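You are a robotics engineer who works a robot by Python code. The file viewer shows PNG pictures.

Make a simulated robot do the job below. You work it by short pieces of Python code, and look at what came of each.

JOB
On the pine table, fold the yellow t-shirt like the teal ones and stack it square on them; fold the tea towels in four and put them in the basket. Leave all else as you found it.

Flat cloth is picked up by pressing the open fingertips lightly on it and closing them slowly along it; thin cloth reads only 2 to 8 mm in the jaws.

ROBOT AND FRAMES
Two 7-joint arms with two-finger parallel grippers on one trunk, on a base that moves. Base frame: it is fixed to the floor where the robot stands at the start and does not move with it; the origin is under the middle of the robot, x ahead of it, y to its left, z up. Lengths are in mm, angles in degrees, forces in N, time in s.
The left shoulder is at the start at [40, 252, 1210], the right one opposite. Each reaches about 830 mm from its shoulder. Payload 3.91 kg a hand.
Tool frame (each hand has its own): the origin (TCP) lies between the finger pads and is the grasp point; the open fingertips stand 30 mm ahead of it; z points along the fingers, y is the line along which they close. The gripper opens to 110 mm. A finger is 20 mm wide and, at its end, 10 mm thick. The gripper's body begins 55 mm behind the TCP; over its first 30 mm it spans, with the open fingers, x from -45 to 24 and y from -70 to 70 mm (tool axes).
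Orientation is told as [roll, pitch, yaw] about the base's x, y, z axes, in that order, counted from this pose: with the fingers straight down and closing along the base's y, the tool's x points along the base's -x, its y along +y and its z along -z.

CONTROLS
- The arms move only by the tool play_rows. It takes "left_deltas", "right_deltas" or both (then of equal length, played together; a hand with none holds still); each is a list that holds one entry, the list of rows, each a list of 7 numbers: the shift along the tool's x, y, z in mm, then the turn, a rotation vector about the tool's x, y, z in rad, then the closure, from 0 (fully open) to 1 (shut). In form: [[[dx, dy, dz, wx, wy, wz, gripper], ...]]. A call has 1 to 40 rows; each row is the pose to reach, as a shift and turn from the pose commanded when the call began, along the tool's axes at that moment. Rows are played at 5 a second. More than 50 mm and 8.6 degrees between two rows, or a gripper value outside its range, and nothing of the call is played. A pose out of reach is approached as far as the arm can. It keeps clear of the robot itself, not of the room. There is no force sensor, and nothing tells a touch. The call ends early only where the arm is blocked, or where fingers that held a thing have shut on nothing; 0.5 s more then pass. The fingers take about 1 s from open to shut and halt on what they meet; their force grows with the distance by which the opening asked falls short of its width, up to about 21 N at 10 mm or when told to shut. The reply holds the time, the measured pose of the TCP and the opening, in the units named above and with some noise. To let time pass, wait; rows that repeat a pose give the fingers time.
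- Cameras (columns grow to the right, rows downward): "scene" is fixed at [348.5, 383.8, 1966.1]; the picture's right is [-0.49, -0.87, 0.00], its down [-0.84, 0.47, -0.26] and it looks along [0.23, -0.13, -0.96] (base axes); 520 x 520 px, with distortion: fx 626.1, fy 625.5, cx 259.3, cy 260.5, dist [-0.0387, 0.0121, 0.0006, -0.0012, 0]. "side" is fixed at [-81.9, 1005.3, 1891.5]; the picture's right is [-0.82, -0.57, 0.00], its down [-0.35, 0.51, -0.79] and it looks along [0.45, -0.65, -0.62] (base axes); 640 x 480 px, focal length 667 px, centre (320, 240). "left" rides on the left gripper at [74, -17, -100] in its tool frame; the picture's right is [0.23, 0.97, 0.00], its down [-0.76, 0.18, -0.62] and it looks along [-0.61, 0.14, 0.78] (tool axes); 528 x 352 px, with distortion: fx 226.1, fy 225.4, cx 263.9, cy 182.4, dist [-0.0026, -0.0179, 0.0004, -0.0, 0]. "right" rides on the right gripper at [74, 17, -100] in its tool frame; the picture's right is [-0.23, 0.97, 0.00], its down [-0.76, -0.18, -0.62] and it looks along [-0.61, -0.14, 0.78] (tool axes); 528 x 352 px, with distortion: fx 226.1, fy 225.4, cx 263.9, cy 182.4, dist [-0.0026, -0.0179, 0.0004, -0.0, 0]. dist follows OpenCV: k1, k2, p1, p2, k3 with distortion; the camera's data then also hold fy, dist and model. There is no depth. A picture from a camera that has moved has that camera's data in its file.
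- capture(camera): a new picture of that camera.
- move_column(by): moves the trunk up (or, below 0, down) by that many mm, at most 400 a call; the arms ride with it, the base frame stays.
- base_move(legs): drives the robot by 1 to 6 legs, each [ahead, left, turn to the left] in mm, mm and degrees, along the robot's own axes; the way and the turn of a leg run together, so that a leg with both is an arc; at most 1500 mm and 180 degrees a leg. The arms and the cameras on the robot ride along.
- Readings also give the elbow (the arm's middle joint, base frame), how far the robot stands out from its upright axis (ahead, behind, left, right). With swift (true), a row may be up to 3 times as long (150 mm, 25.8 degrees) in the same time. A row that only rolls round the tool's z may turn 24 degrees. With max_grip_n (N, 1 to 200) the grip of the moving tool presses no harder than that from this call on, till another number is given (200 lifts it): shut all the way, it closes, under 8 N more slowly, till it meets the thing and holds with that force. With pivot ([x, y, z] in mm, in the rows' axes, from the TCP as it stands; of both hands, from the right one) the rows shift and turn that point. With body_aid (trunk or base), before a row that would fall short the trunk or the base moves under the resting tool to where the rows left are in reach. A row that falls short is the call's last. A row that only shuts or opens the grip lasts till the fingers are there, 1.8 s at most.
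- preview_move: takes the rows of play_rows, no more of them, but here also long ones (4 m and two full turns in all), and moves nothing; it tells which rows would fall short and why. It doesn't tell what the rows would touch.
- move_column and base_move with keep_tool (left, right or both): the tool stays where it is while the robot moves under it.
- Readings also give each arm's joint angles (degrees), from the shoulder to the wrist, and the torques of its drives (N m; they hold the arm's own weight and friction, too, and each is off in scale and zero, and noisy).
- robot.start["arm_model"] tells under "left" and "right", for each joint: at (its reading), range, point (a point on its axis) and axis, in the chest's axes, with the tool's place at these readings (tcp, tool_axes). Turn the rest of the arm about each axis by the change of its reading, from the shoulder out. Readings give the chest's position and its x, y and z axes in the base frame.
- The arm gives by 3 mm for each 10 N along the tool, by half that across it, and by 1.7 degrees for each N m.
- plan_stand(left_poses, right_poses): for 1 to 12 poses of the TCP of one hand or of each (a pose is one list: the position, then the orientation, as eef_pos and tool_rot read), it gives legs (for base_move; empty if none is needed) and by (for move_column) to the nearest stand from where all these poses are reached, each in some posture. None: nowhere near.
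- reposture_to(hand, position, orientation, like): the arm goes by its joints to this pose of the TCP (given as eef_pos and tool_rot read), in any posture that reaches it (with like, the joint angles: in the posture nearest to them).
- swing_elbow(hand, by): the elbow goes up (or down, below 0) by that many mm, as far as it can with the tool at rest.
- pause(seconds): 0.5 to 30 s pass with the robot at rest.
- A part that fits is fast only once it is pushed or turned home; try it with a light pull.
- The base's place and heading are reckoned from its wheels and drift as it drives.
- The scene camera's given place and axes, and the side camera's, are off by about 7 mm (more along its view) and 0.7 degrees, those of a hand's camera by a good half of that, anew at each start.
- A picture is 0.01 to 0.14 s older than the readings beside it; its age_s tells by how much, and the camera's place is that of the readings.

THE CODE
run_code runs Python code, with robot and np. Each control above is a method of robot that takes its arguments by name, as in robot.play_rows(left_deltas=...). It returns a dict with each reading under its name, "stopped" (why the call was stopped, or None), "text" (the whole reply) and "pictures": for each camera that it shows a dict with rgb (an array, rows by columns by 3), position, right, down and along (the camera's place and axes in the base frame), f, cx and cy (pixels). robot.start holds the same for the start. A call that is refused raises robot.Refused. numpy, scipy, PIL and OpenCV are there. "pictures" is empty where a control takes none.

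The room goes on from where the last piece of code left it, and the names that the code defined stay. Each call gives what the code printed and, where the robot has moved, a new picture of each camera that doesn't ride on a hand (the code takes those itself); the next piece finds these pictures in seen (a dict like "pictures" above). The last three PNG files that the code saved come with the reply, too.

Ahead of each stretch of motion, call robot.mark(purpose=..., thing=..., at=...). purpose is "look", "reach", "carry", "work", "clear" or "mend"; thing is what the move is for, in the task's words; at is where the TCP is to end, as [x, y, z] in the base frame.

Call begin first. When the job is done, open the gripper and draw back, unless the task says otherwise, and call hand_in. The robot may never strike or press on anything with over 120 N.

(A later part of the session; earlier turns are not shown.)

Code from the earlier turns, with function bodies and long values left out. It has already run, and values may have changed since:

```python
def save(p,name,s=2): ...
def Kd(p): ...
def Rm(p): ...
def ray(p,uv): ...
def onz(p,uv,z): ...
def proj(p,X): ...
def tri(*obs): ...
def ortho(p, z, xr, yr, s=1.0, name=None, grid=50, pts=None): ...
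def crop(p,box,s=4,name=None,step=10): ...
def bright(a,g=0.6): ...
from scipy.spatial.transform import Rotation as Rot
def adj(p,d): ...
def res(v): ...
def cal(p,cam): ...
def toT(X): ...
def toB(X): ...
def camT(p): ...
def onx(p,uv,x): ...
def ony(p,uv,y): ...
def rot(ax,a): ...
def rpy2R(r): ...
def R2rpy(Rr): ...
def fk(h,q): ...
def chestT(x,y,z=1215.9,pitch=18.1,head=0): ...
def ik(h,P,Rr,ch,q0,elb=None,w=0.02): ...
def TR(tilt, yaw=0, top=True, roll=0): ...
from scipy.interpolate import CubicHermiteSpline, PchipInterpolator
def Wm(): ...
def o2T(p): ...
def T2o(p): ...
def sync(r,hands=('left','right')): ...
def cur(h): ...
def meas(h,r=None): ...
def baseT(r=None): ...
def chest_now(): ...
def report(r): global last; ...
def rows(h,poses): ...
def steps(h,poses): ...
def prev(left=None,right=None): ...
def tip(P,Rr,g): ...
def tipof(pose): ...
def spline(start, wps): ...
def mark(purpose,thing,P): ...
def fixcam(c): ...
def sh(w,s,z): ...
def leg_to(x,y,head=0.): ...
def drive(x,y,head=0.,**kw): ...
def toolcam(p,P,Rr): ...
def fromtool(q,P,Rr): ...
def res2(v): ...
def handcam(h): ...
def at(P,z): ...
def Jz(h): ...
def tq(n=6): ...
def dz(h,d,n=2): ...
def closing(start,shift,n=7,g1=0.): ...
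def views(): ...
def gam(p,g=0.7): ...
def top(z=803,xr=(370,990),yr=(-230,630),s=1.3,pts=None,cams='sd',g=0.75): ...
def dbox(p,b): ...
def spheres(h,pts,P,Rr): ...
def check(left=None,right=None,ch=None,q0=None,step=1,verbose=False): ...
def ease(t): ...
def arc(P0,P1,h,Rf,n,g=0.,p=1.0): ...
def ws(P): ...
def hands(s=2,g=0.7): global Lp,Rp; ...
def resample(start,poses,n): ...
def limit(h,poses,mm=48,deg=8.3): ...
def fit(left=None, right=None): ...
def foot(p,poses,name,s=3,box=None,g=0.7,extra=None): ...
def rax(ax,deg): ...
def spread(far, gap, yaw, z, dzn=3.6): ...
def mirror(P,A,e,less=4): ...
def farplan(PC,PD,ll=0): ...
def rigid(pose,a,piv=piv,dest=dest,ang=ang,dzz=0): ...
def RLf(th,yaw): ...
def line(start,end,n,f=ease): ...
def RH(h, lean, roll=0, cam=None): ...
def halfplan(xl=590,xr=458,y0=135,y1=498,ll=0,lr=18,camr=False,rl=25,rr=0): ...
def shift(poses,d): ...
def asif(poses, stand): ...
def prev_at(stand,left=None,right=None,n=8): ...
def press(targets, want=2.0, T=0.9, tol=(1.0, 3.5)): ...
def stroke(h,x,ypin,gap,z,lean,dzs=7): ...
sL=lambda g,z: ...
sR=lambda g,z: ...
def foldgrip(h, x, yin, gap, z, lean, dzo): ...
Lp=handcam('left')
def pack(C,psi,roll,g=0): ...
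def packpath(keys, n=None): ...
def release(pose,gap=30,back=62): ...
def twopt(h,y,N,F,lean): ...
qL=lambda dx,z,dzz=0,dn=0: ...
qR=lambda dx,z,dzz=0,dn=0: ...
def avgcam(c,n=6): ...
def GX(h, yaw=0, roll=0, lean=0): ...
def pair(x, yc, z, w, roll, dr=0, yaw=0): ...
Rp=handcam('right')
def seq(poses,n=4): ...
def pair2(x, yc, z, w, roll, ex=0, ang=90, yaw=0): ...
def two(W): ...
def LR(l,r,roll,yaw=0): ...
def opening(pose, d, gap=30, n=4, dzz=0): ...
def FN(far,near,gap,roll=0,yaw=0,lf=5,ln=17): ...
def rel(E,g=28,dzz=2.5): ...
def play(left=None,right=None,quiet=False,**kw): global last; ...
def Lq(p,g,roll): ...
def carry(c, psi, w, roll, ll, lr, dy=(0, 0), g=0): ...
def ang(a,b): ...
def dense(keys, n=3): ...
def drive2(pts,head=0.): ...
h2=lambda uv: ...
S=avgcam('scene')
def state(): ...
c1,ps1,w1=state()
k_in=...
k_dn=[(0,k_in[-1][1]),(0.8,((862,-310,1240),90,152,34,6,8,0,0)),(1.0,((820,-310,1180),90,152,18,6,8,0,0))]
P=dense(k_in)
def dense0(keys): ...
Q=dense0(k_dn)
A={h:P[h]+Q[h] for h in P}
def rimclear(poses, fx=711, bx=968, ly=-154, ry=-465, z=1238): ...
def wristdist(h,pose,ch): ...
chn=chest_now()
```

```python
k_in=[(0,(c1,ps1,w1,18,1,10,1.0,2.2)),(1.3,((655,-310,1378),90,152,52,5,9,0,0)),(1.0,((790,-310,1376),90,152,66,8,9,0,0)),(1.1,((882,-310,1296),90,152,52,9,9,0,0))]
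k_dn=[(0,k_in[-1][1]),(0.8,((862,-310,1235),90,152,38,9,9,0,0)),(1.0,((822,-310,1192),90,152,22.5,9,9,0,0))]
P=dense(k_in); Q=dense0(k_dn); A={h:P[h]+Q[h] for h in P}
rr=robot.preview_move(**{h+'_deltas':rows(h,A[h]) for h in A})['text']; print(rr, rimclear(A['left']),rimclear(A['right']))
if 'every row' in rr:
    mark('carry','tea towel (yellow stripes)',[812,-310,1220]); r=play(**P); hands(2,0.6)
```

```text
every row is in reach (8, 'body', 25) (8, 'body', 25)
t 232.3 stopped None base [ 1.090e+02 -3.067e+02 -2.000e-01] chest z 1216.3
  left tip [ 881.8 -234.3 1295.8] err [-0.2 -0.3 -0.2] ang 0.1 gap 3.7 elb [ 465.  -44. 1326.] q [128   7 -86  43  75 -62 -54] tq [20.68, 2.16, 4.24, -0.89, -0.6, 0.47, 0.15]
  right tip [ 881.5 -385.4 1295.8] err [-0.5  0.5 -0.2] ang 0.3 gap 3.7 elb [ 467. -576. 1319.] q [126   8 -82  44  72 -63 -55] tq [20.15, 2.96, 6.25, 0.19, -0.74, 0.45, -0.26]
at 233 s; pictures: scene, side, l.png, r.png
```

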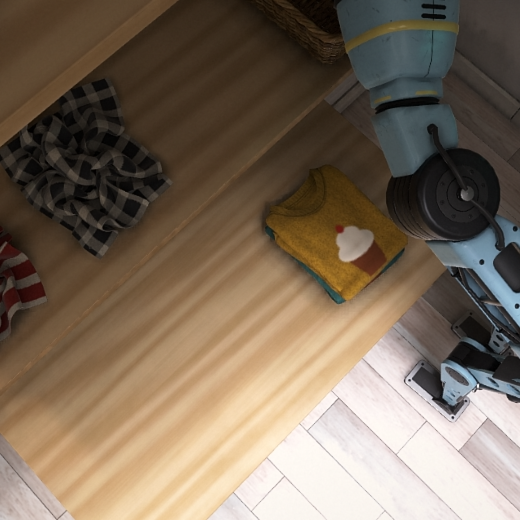

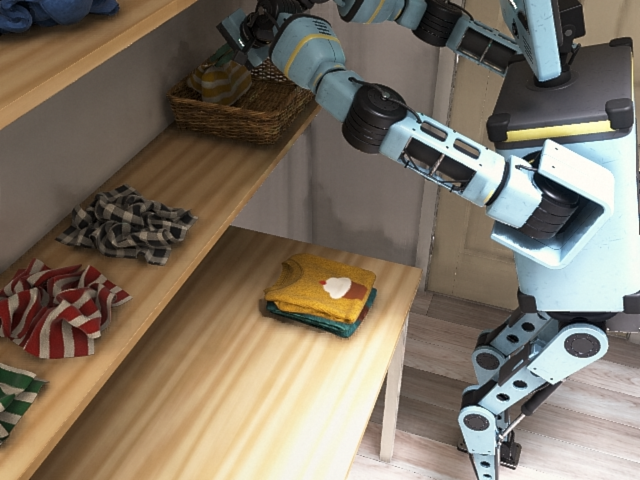

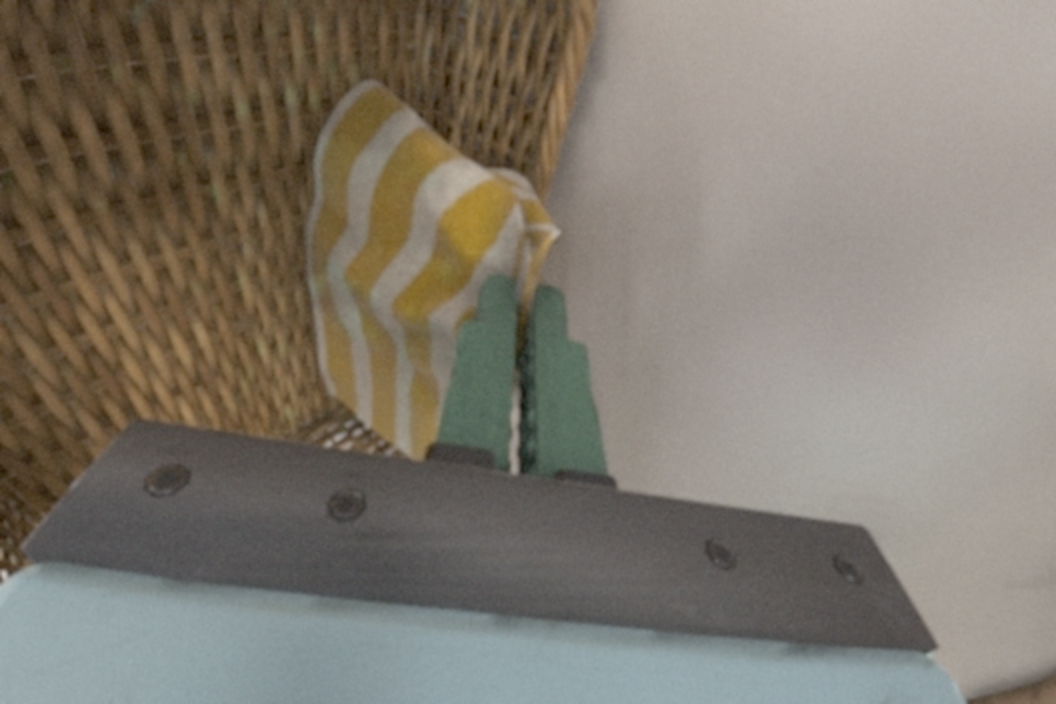

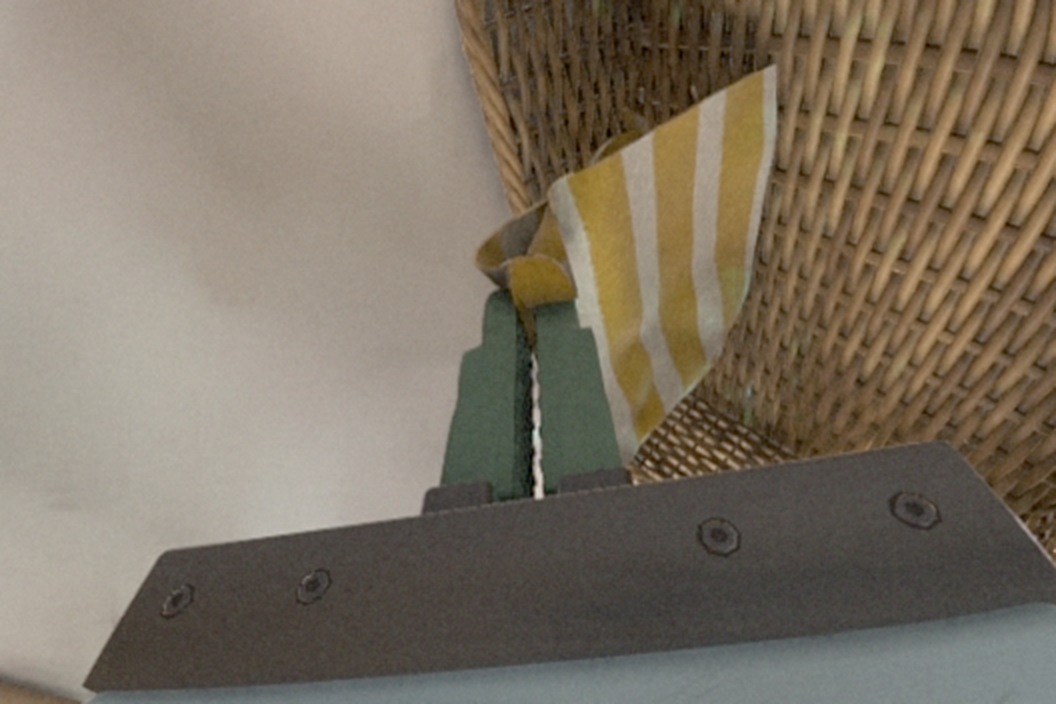

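```python
print('left corner',tri((Lp,h2((370,80))),(Rp,h2((712,362)))),'right corner',tri((Lp,h2((330,392))),(Rp,h2((775,65)))))
D=avgcam('side'); crop(gam(D,0.5),(165,25,290,150),7,'d.png')
```

```text
left corner (array([ 911.6, -215.7, 1158.6]), [11.9, 11.9]) right corner (array([ 882. , -412.1, 1164.3]), [0.9, 0.9])
at 233 s; pictures: d.png
```

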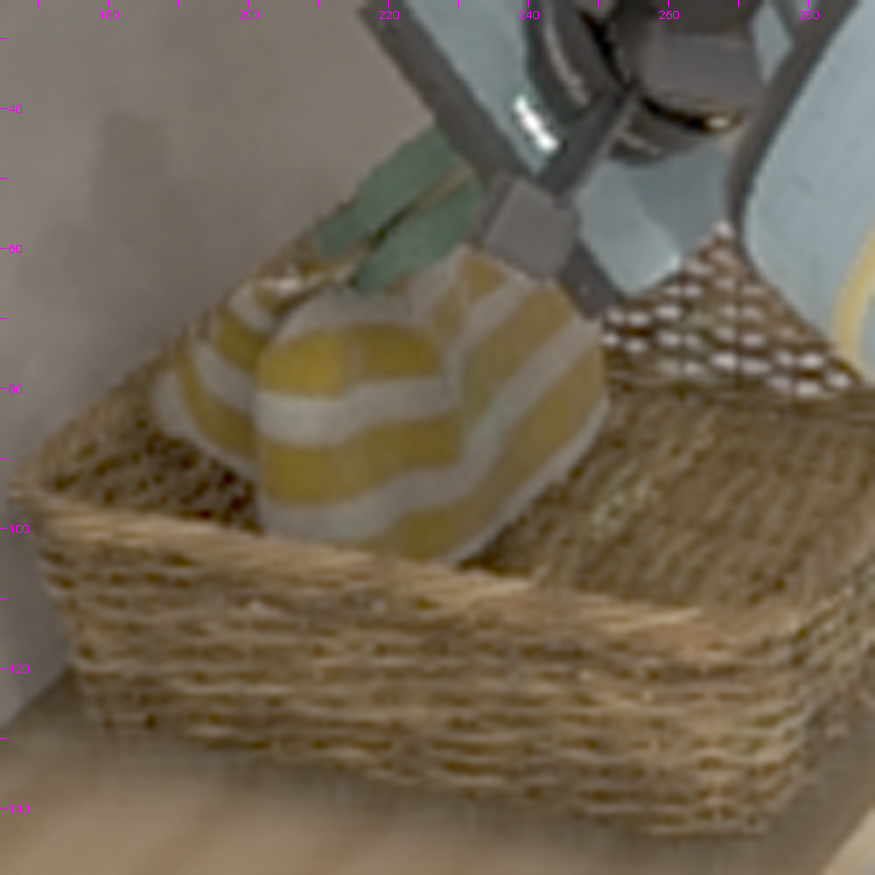

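```python
def kk(t,x,z,ro,y=-310): return (t,((x,y,z),90,152,ro,9,9,0,0))
k_dn=[(0,k_in[-1][1]),kk(0.6,907,1303,62),kk(0.5,893,1287,56),kk(0.5,855,1274,44),kk(0.5,820,1249,32),kk(0.5,804,1222,24),kk(0.6,803,1197,18.5)]
P=dense(k_dn)
rr=robot.preview_move(**{h+'_deltas':rows(h,P[h]) for h in P})['text']; print(rr, rimclear(P['left']),rimclear(P['right']))
if 'every row' in rr:
    r=play(**P); hands(2,0.6); D=avgcam('side'); crop(gam(D,0.5),(165,25,330,150),6,'d.png')
```

```text
every row is in reach (6, 'body', 15) (6, 'body', 15)
t 236.6 stopped None base [ 1.090e+02 -3.067e+02 -2.000e-01] chest z 1217.5
  left tip [ 803.1 -235.1 1196.7] err [ 0.1 -1.1 -0.3] ang 0.2 gap 3.7 elb [ 470.  -70. 1309.] q [124   2 -84  33  91 -87 -60] tq [21.36, 1.93, 3.41, 0.0, -0.24, 0.2, 0.15]
  right tip [ 803.4 -386.2 1196.8] err [ 0.4 -0.3 -0.2] ang 0.2 gap 3.7 elb [ 472. -549. 1304.] q [123   4 -80  34  88 -88 -60] tq [20.72, 2.05, 5.71, 1.3, -0.21, 0.03, -0.31]
at 237 s; pictures: scene, side, l.png, r.png, d.png
```

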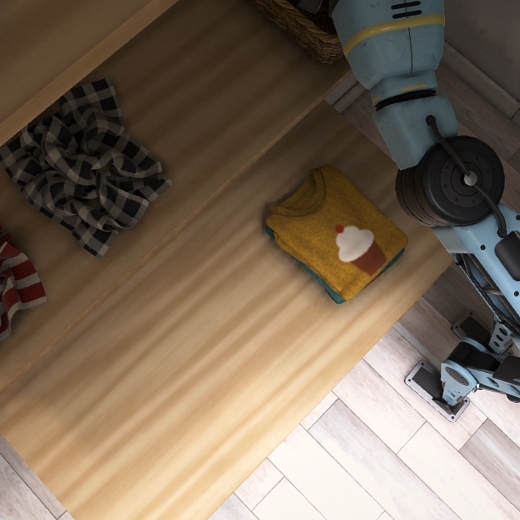

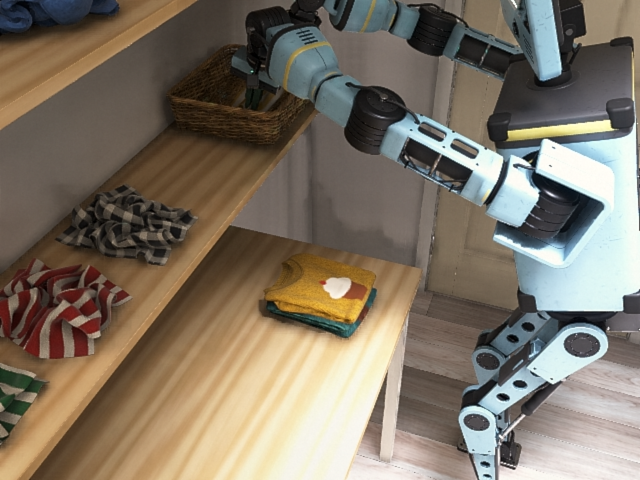

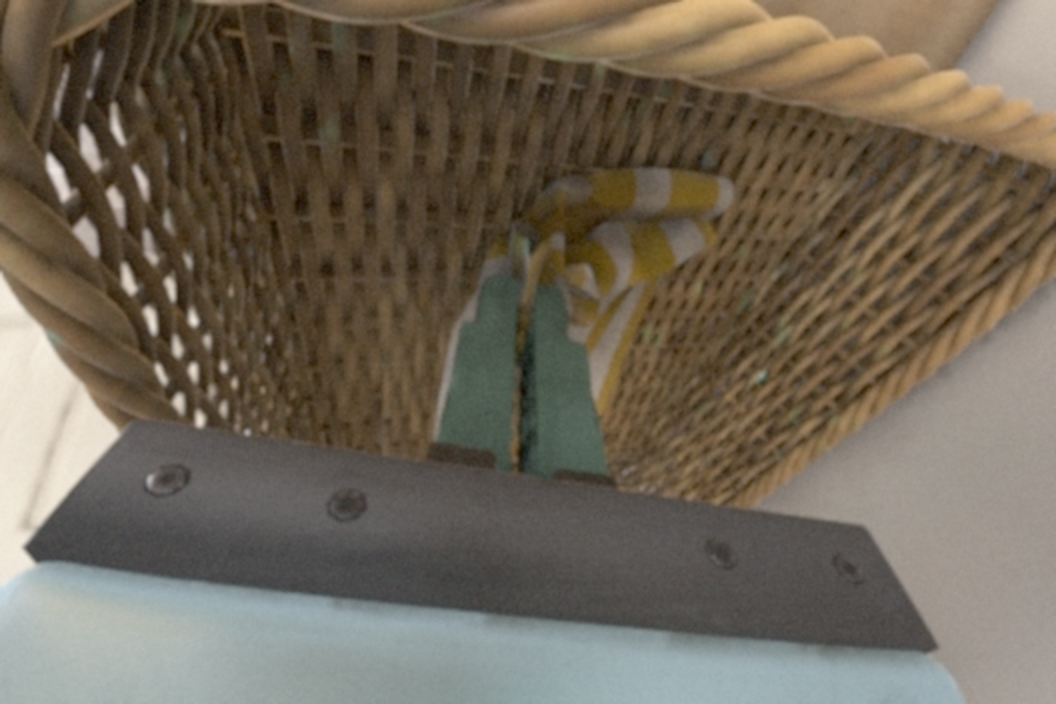

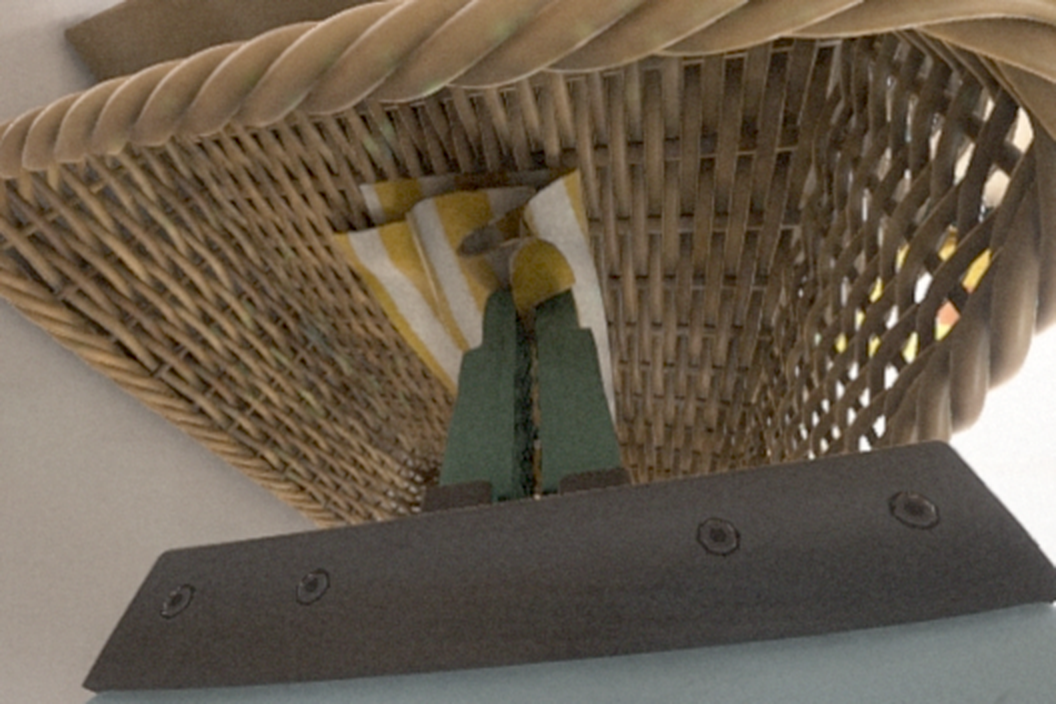

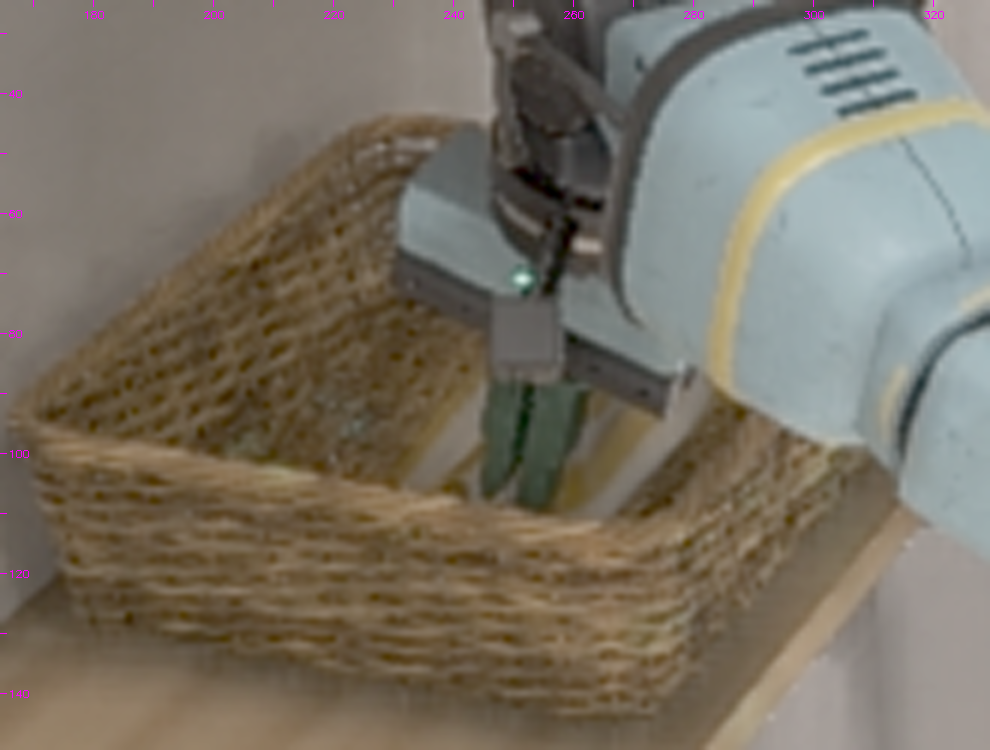

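```python
print('far ends',onz(Lp,h2((733,190)),1163).round(),onz(Rp,h2((360,184)),1160).round(),onz(Rp,h2((333,235)),1165).round(),'kink',onz(Rp,h2((580,170)),1162).round(),onz(Lp,h2((525,215)),1163).round())
chn=chest_now()
def okpose(K,qm=20,c=6):
    a,b=wristdist('left',K[0],chn),wristdist('right',K[1],chn)
    return max(a[0],b[0])<0.5 and min(a[1],b[1])>qm and min(rimclear([K[0]])[0],rimclear([K[1]])[0])>=c
for zt in (1170,1178,1186,1195):
    row=[]
    for xt in (750,760,770,780,790):
        ok=[th for th in range(-4,24,2) if okpose(carry((xt,-310,zt),90,152,th,9,9,g=4))]
        row.append((xt,(ok[0],ok[-1]) if ok else None))
    print(zt,row)
crop(gam(Lp,0.55),(215,70,385,220),6,'l.png'); crop(gam(Rp,0.6),(155,70,325,220),6,'r.png')
```

```text
far ends [ 898. -206. 1163.] [ 877. -416. 1160.] [ 899. -397. 1165.] kink [ 791. -415. 1162.] [ 812. -222. 1163.]
1170 [(750, None), (760, None), (770, None), (780, None), (790, None)]
1178 [(750, (2, 4)), (760, (4, 8)), (770, (6, 6)), (780, None), (790, None)]
1186 [(750, (2, 4)), (760, (4, 14)), (770, (8, 16)), (780, (10, 14)), (790, (12, 12))]
1195 [(750, (4, 4)), (760, (6, 16)), (770, (8, 22)), (780, (10, 22)), (790, (14, 20))]
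at 237 s; pictures: l.png, r.png
```

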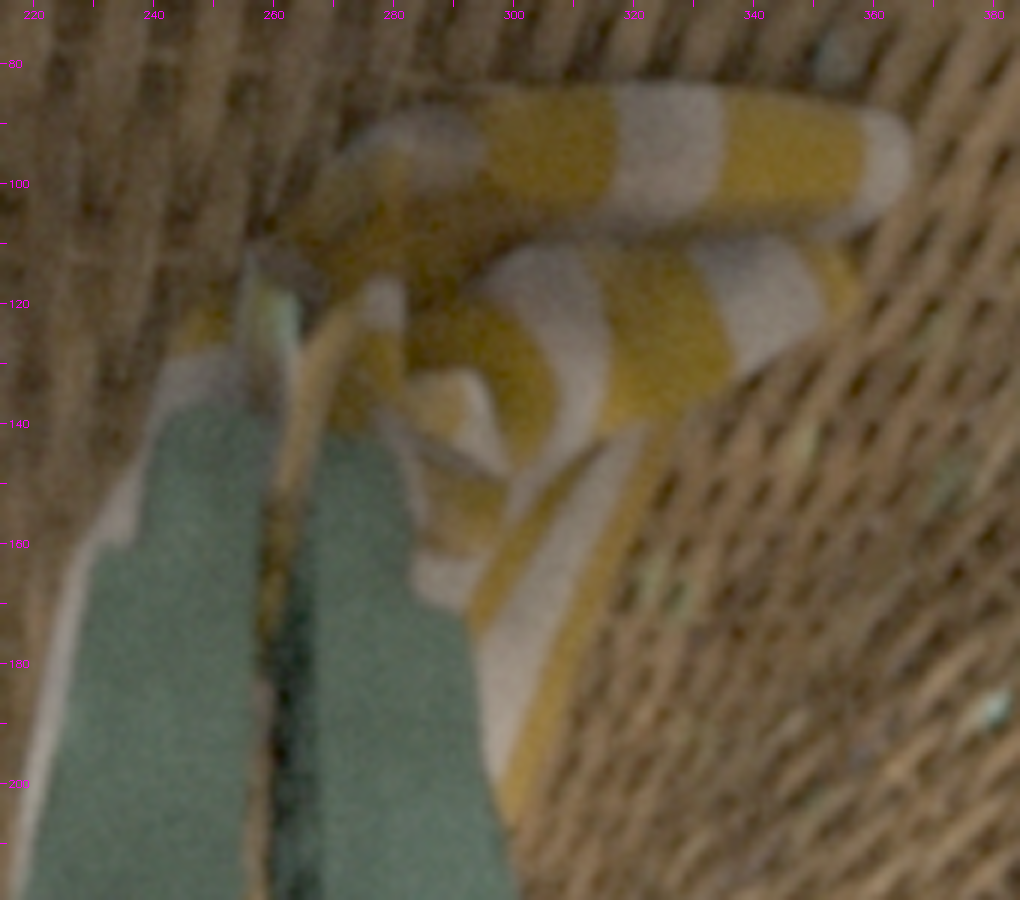

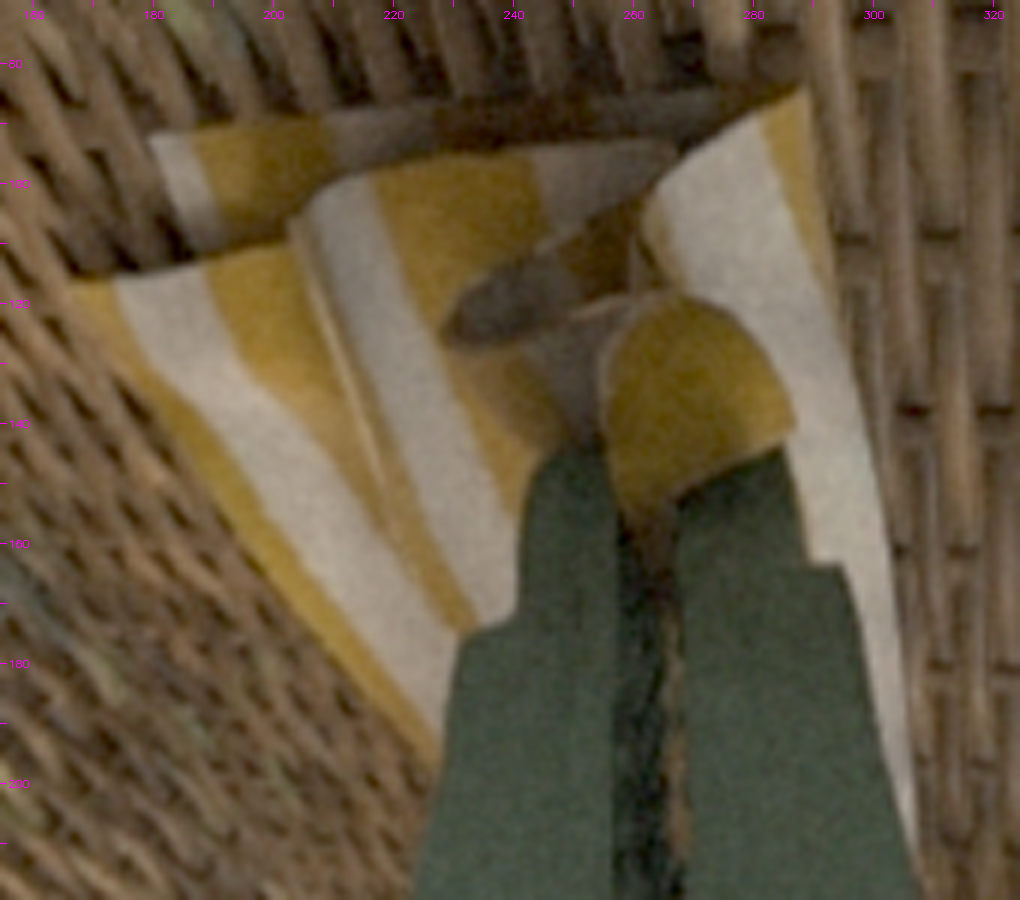

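```python
k2=[(0,k_dn[-1][1]),kk(0.6,777,1192,12),kk(0.6,757,1180,5.5)]
P=dense(k2)
rr=robot.preview_move(**{h+'_deltas':rows(h,P[h]) for h in P})['text']; print(rr, rimclear(P['left']),rimclear(P['right']))
if 'every row' in rr:
    r=play(**P); hands(2,0.6)
```

```text
every row is in reach (7, 'body', 0) (7, 'body', 0)
t 238.3 stopped None base [ 1.090e+02 -3.067e+02 -2.000e-01] chest z 1217.5
  left tip [ 757.  -234.8 1180.3] err [-0.1 -0.8  0.3] ang 0.3 gap 3.7 elb [ 473.  -68. 1303.] q [123   3 -81  34  96 -98 -57] tq [20.7, 1.17, 3.39, -0.18, -0.05, -0.14, 0.07]
  right tip [ 756.8 -385.4 1179.3] err [-0.2  0.5 -0.7] ang 0.2 gap 3.7 elb [ 474. -551. 1297.] q [122   4 -77  35  92 -99 -57] tq [20.39, 2.23, 5.29, 1.17, -0.18, -0.15, -0.29]
at 238 s; pictures: scene, side, l.png, r.png
```

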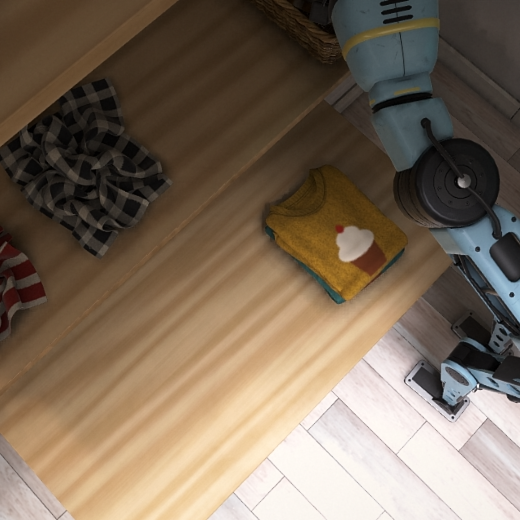

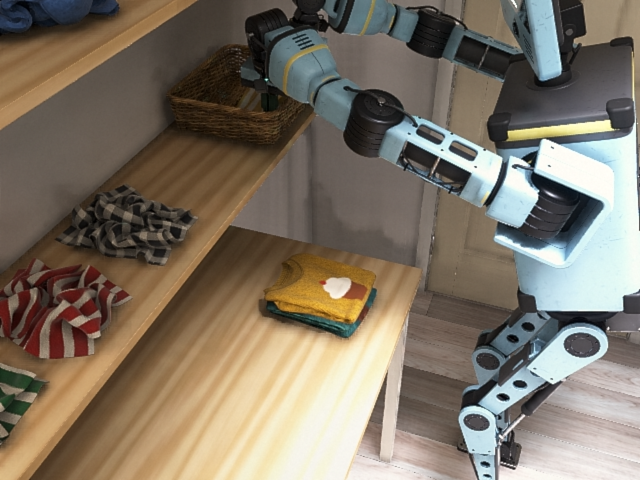

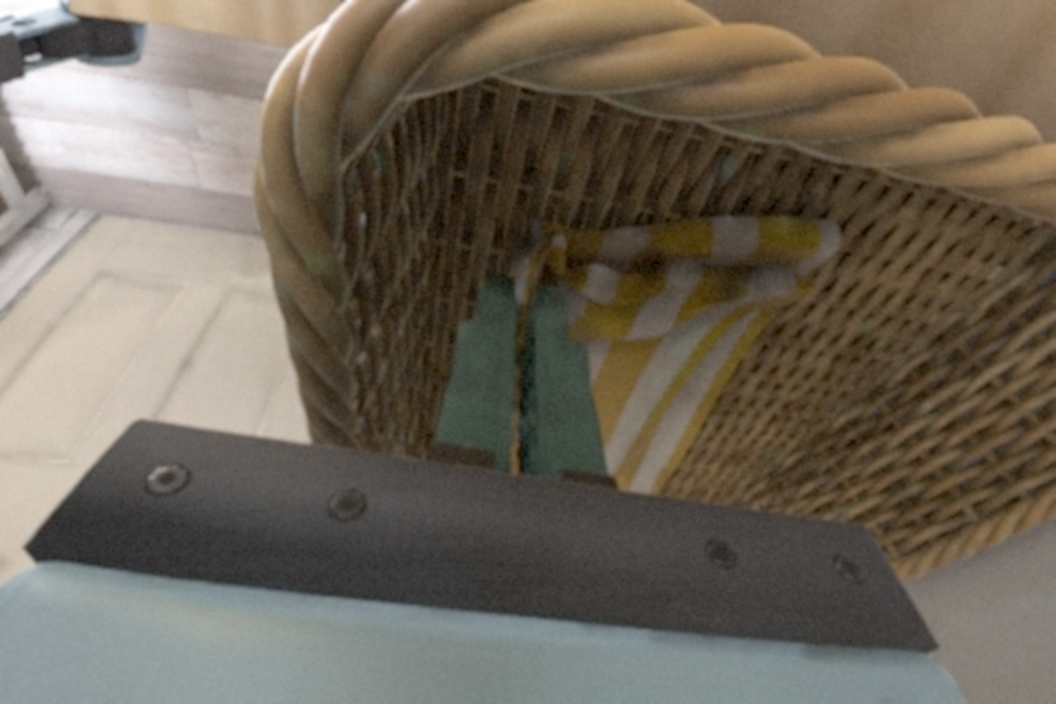

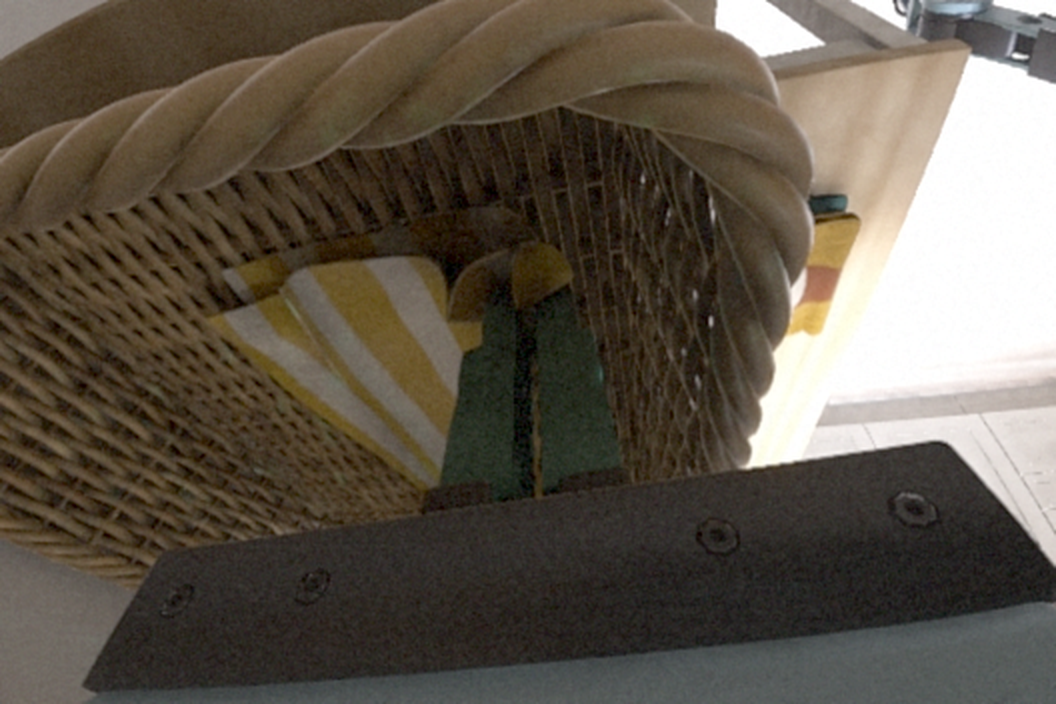

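```python
def cg(x,z,ro,g,y=-310,w=152,l=9): return carry((x,y,z),90,w,ro,l,l,g=g)
P=two([(0.6,cg(764,1180,6,20)),(1.0,cg(762,1268,12,24))])
print(rimclear(P['left']),rimclear(P['right']))
mark('clear','tea towel (yellow stripes)',[756,-310,1297]); r=play(**P); hands(2,0.6)
```

```text
(9, 'finger', 3) (9, 'finger', 3)
t 240.4 stopped None base [ 1.090e+02 -3.067e+02 -2.000e-01] chest z 1216.9
  left tip [ 761.2 -234.8 1267.2] err [-0.7 -0.7 -0.8] ang 0.2 gap 22.8 elb [ 445. -130. 1351.] q [ 132   -8  -79   10   92 -101  -69] tq [19.59, 2.21, 0.51, 0.54, -0.06, 0.29, 0.09]
  right tip [ 761.5 -387.1 1268.4] err [-0.4 -1.2  0.4] ang 0.3 gap 22.8 elb [ 453. -507. 1348.] q [ 131   -4  -75   18   89 -102  -66] tq [18.81, 2.03, 3.39, 2.09, 0.01, 0.13, -0.31]
at 240 s; pictures: scene, side, l.png, r.png
```

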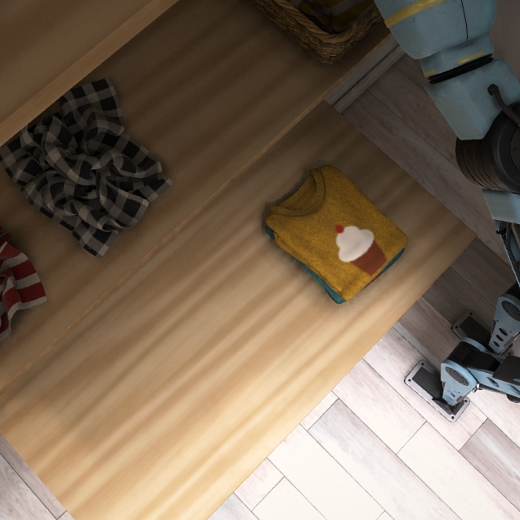

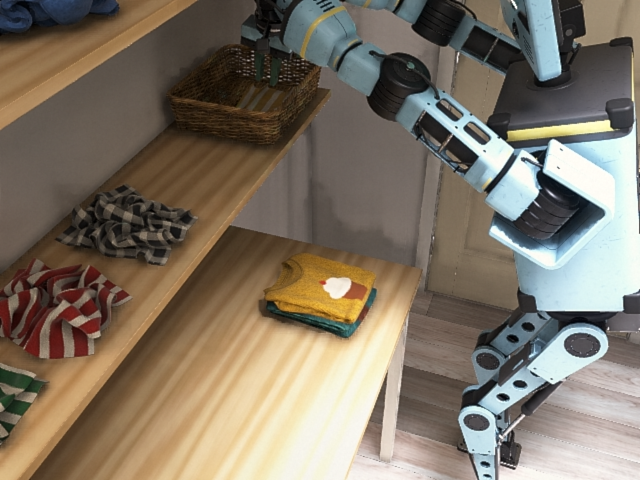

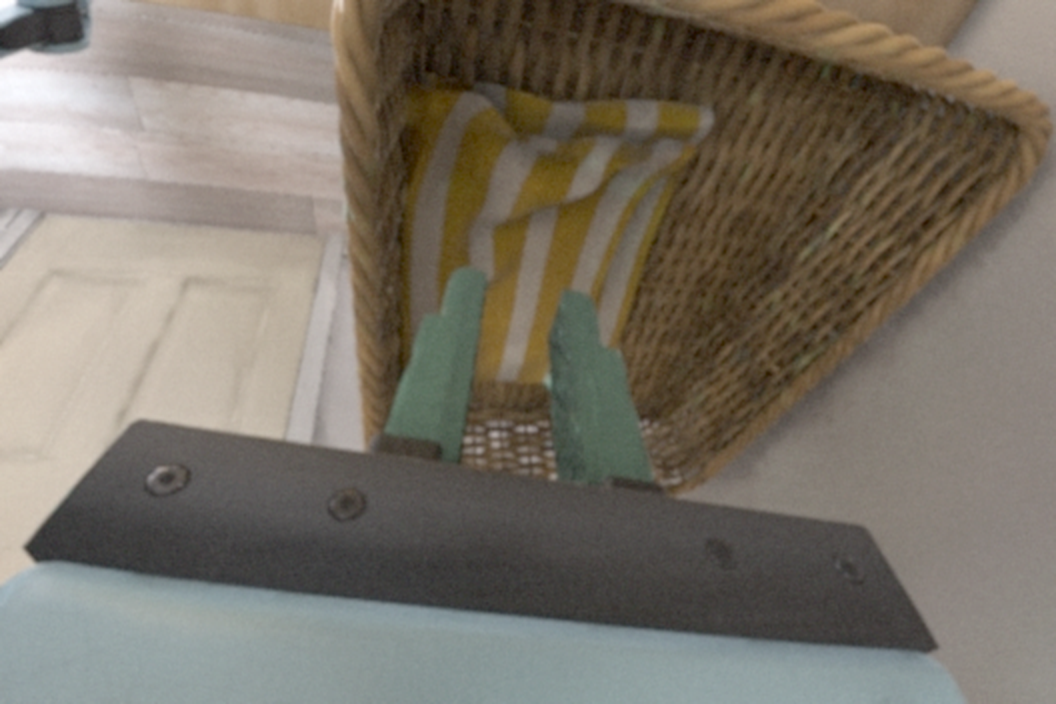

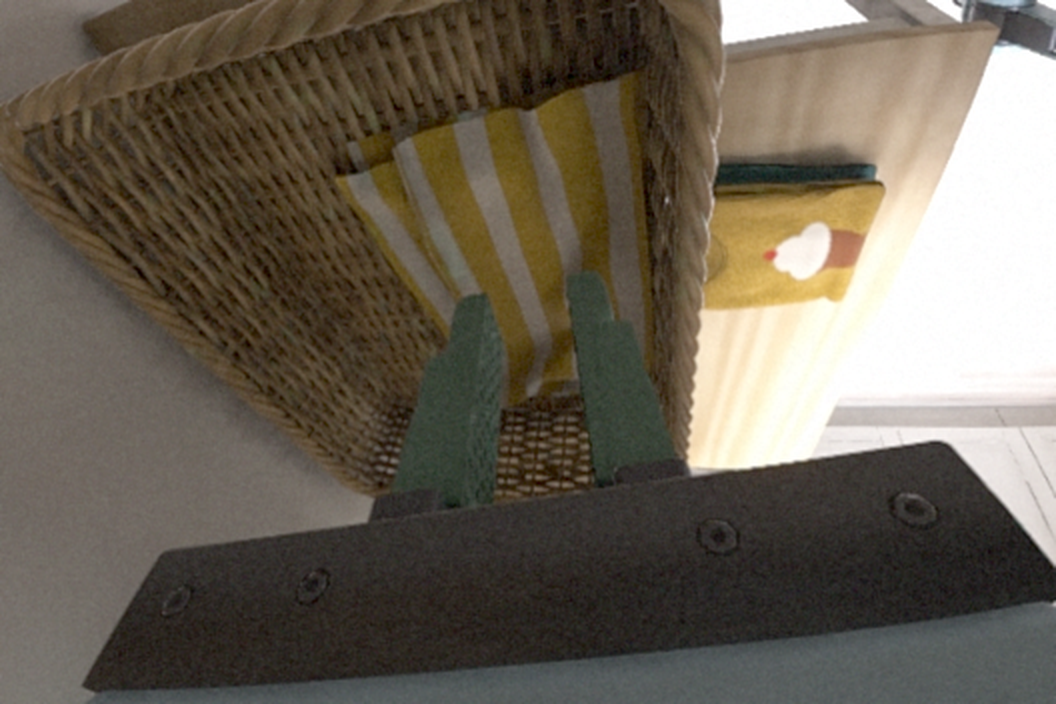

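```python
def avghand(h,n=5):
    ps=[handcam(h) for i in range(n)]; p=dict(ps[0]); p['rgb']=np.mean([q['rgb'] for q in ps],0).round().astype(np.uint8); return p
La,Ra=avghand('left'),avghand('right')
a=ortho(gam(La,0.55),1166,(700,970),(-460,-160),3,'l.png',grid=20); b=ortho(gam(Ra,0.55),1166,(700,970),(-460,-160),3,'r.png',grid=20)
crop(gam(La,0.55),(190,30,370,200),6,'c.png')
```

```text
at 240 s; pictures: l.png, r.png, c.png
```

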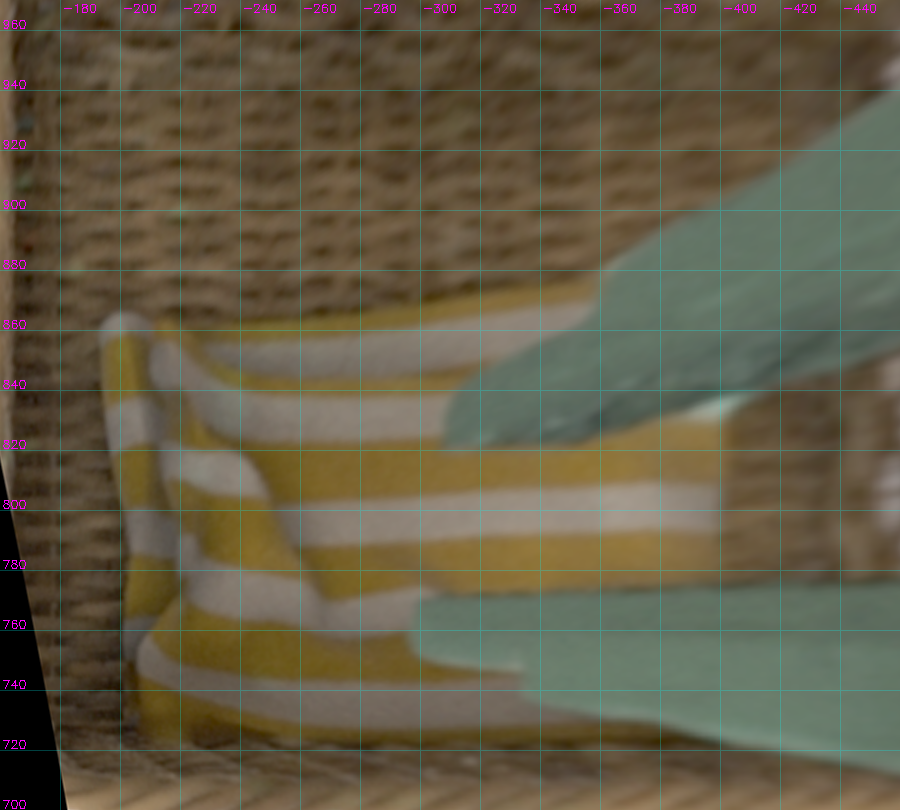

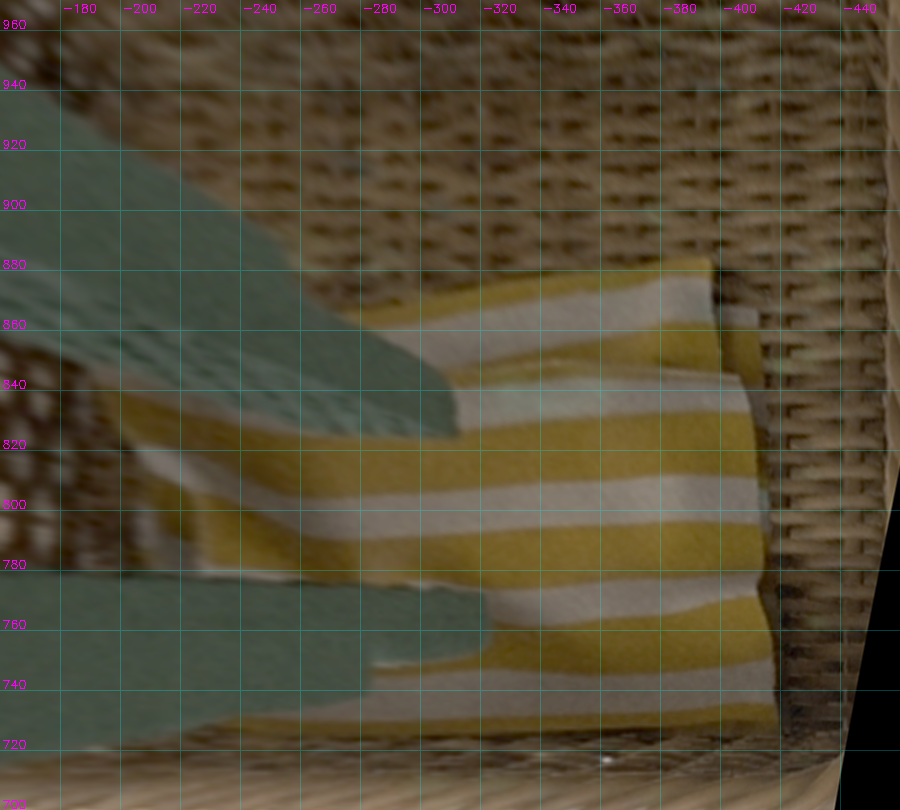

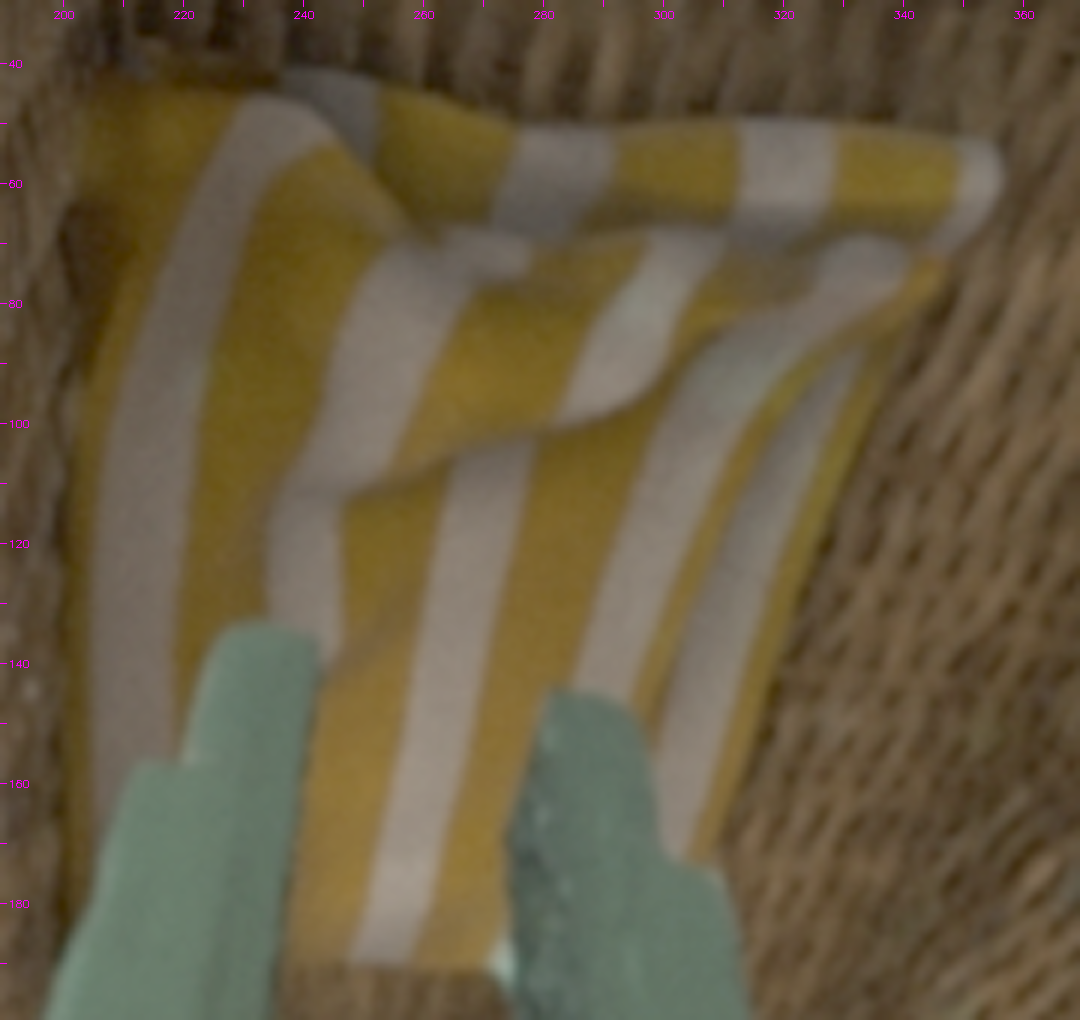

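```python
S=avgcam('scene',10); D=avgcam('side',10); S2,D2=S,D
ortho(gam(S,0.5),1152.5,(700,880),(80,300),6,'o.png',grid=10)
crop(gam(D,0.6),(50,175,210,275),7,'d.png')
crop(gam(S,0.5),(40,140,190,270),7,'s.png')
```

```text
at 240 s; pictures: o.png, d.png, s.png
```

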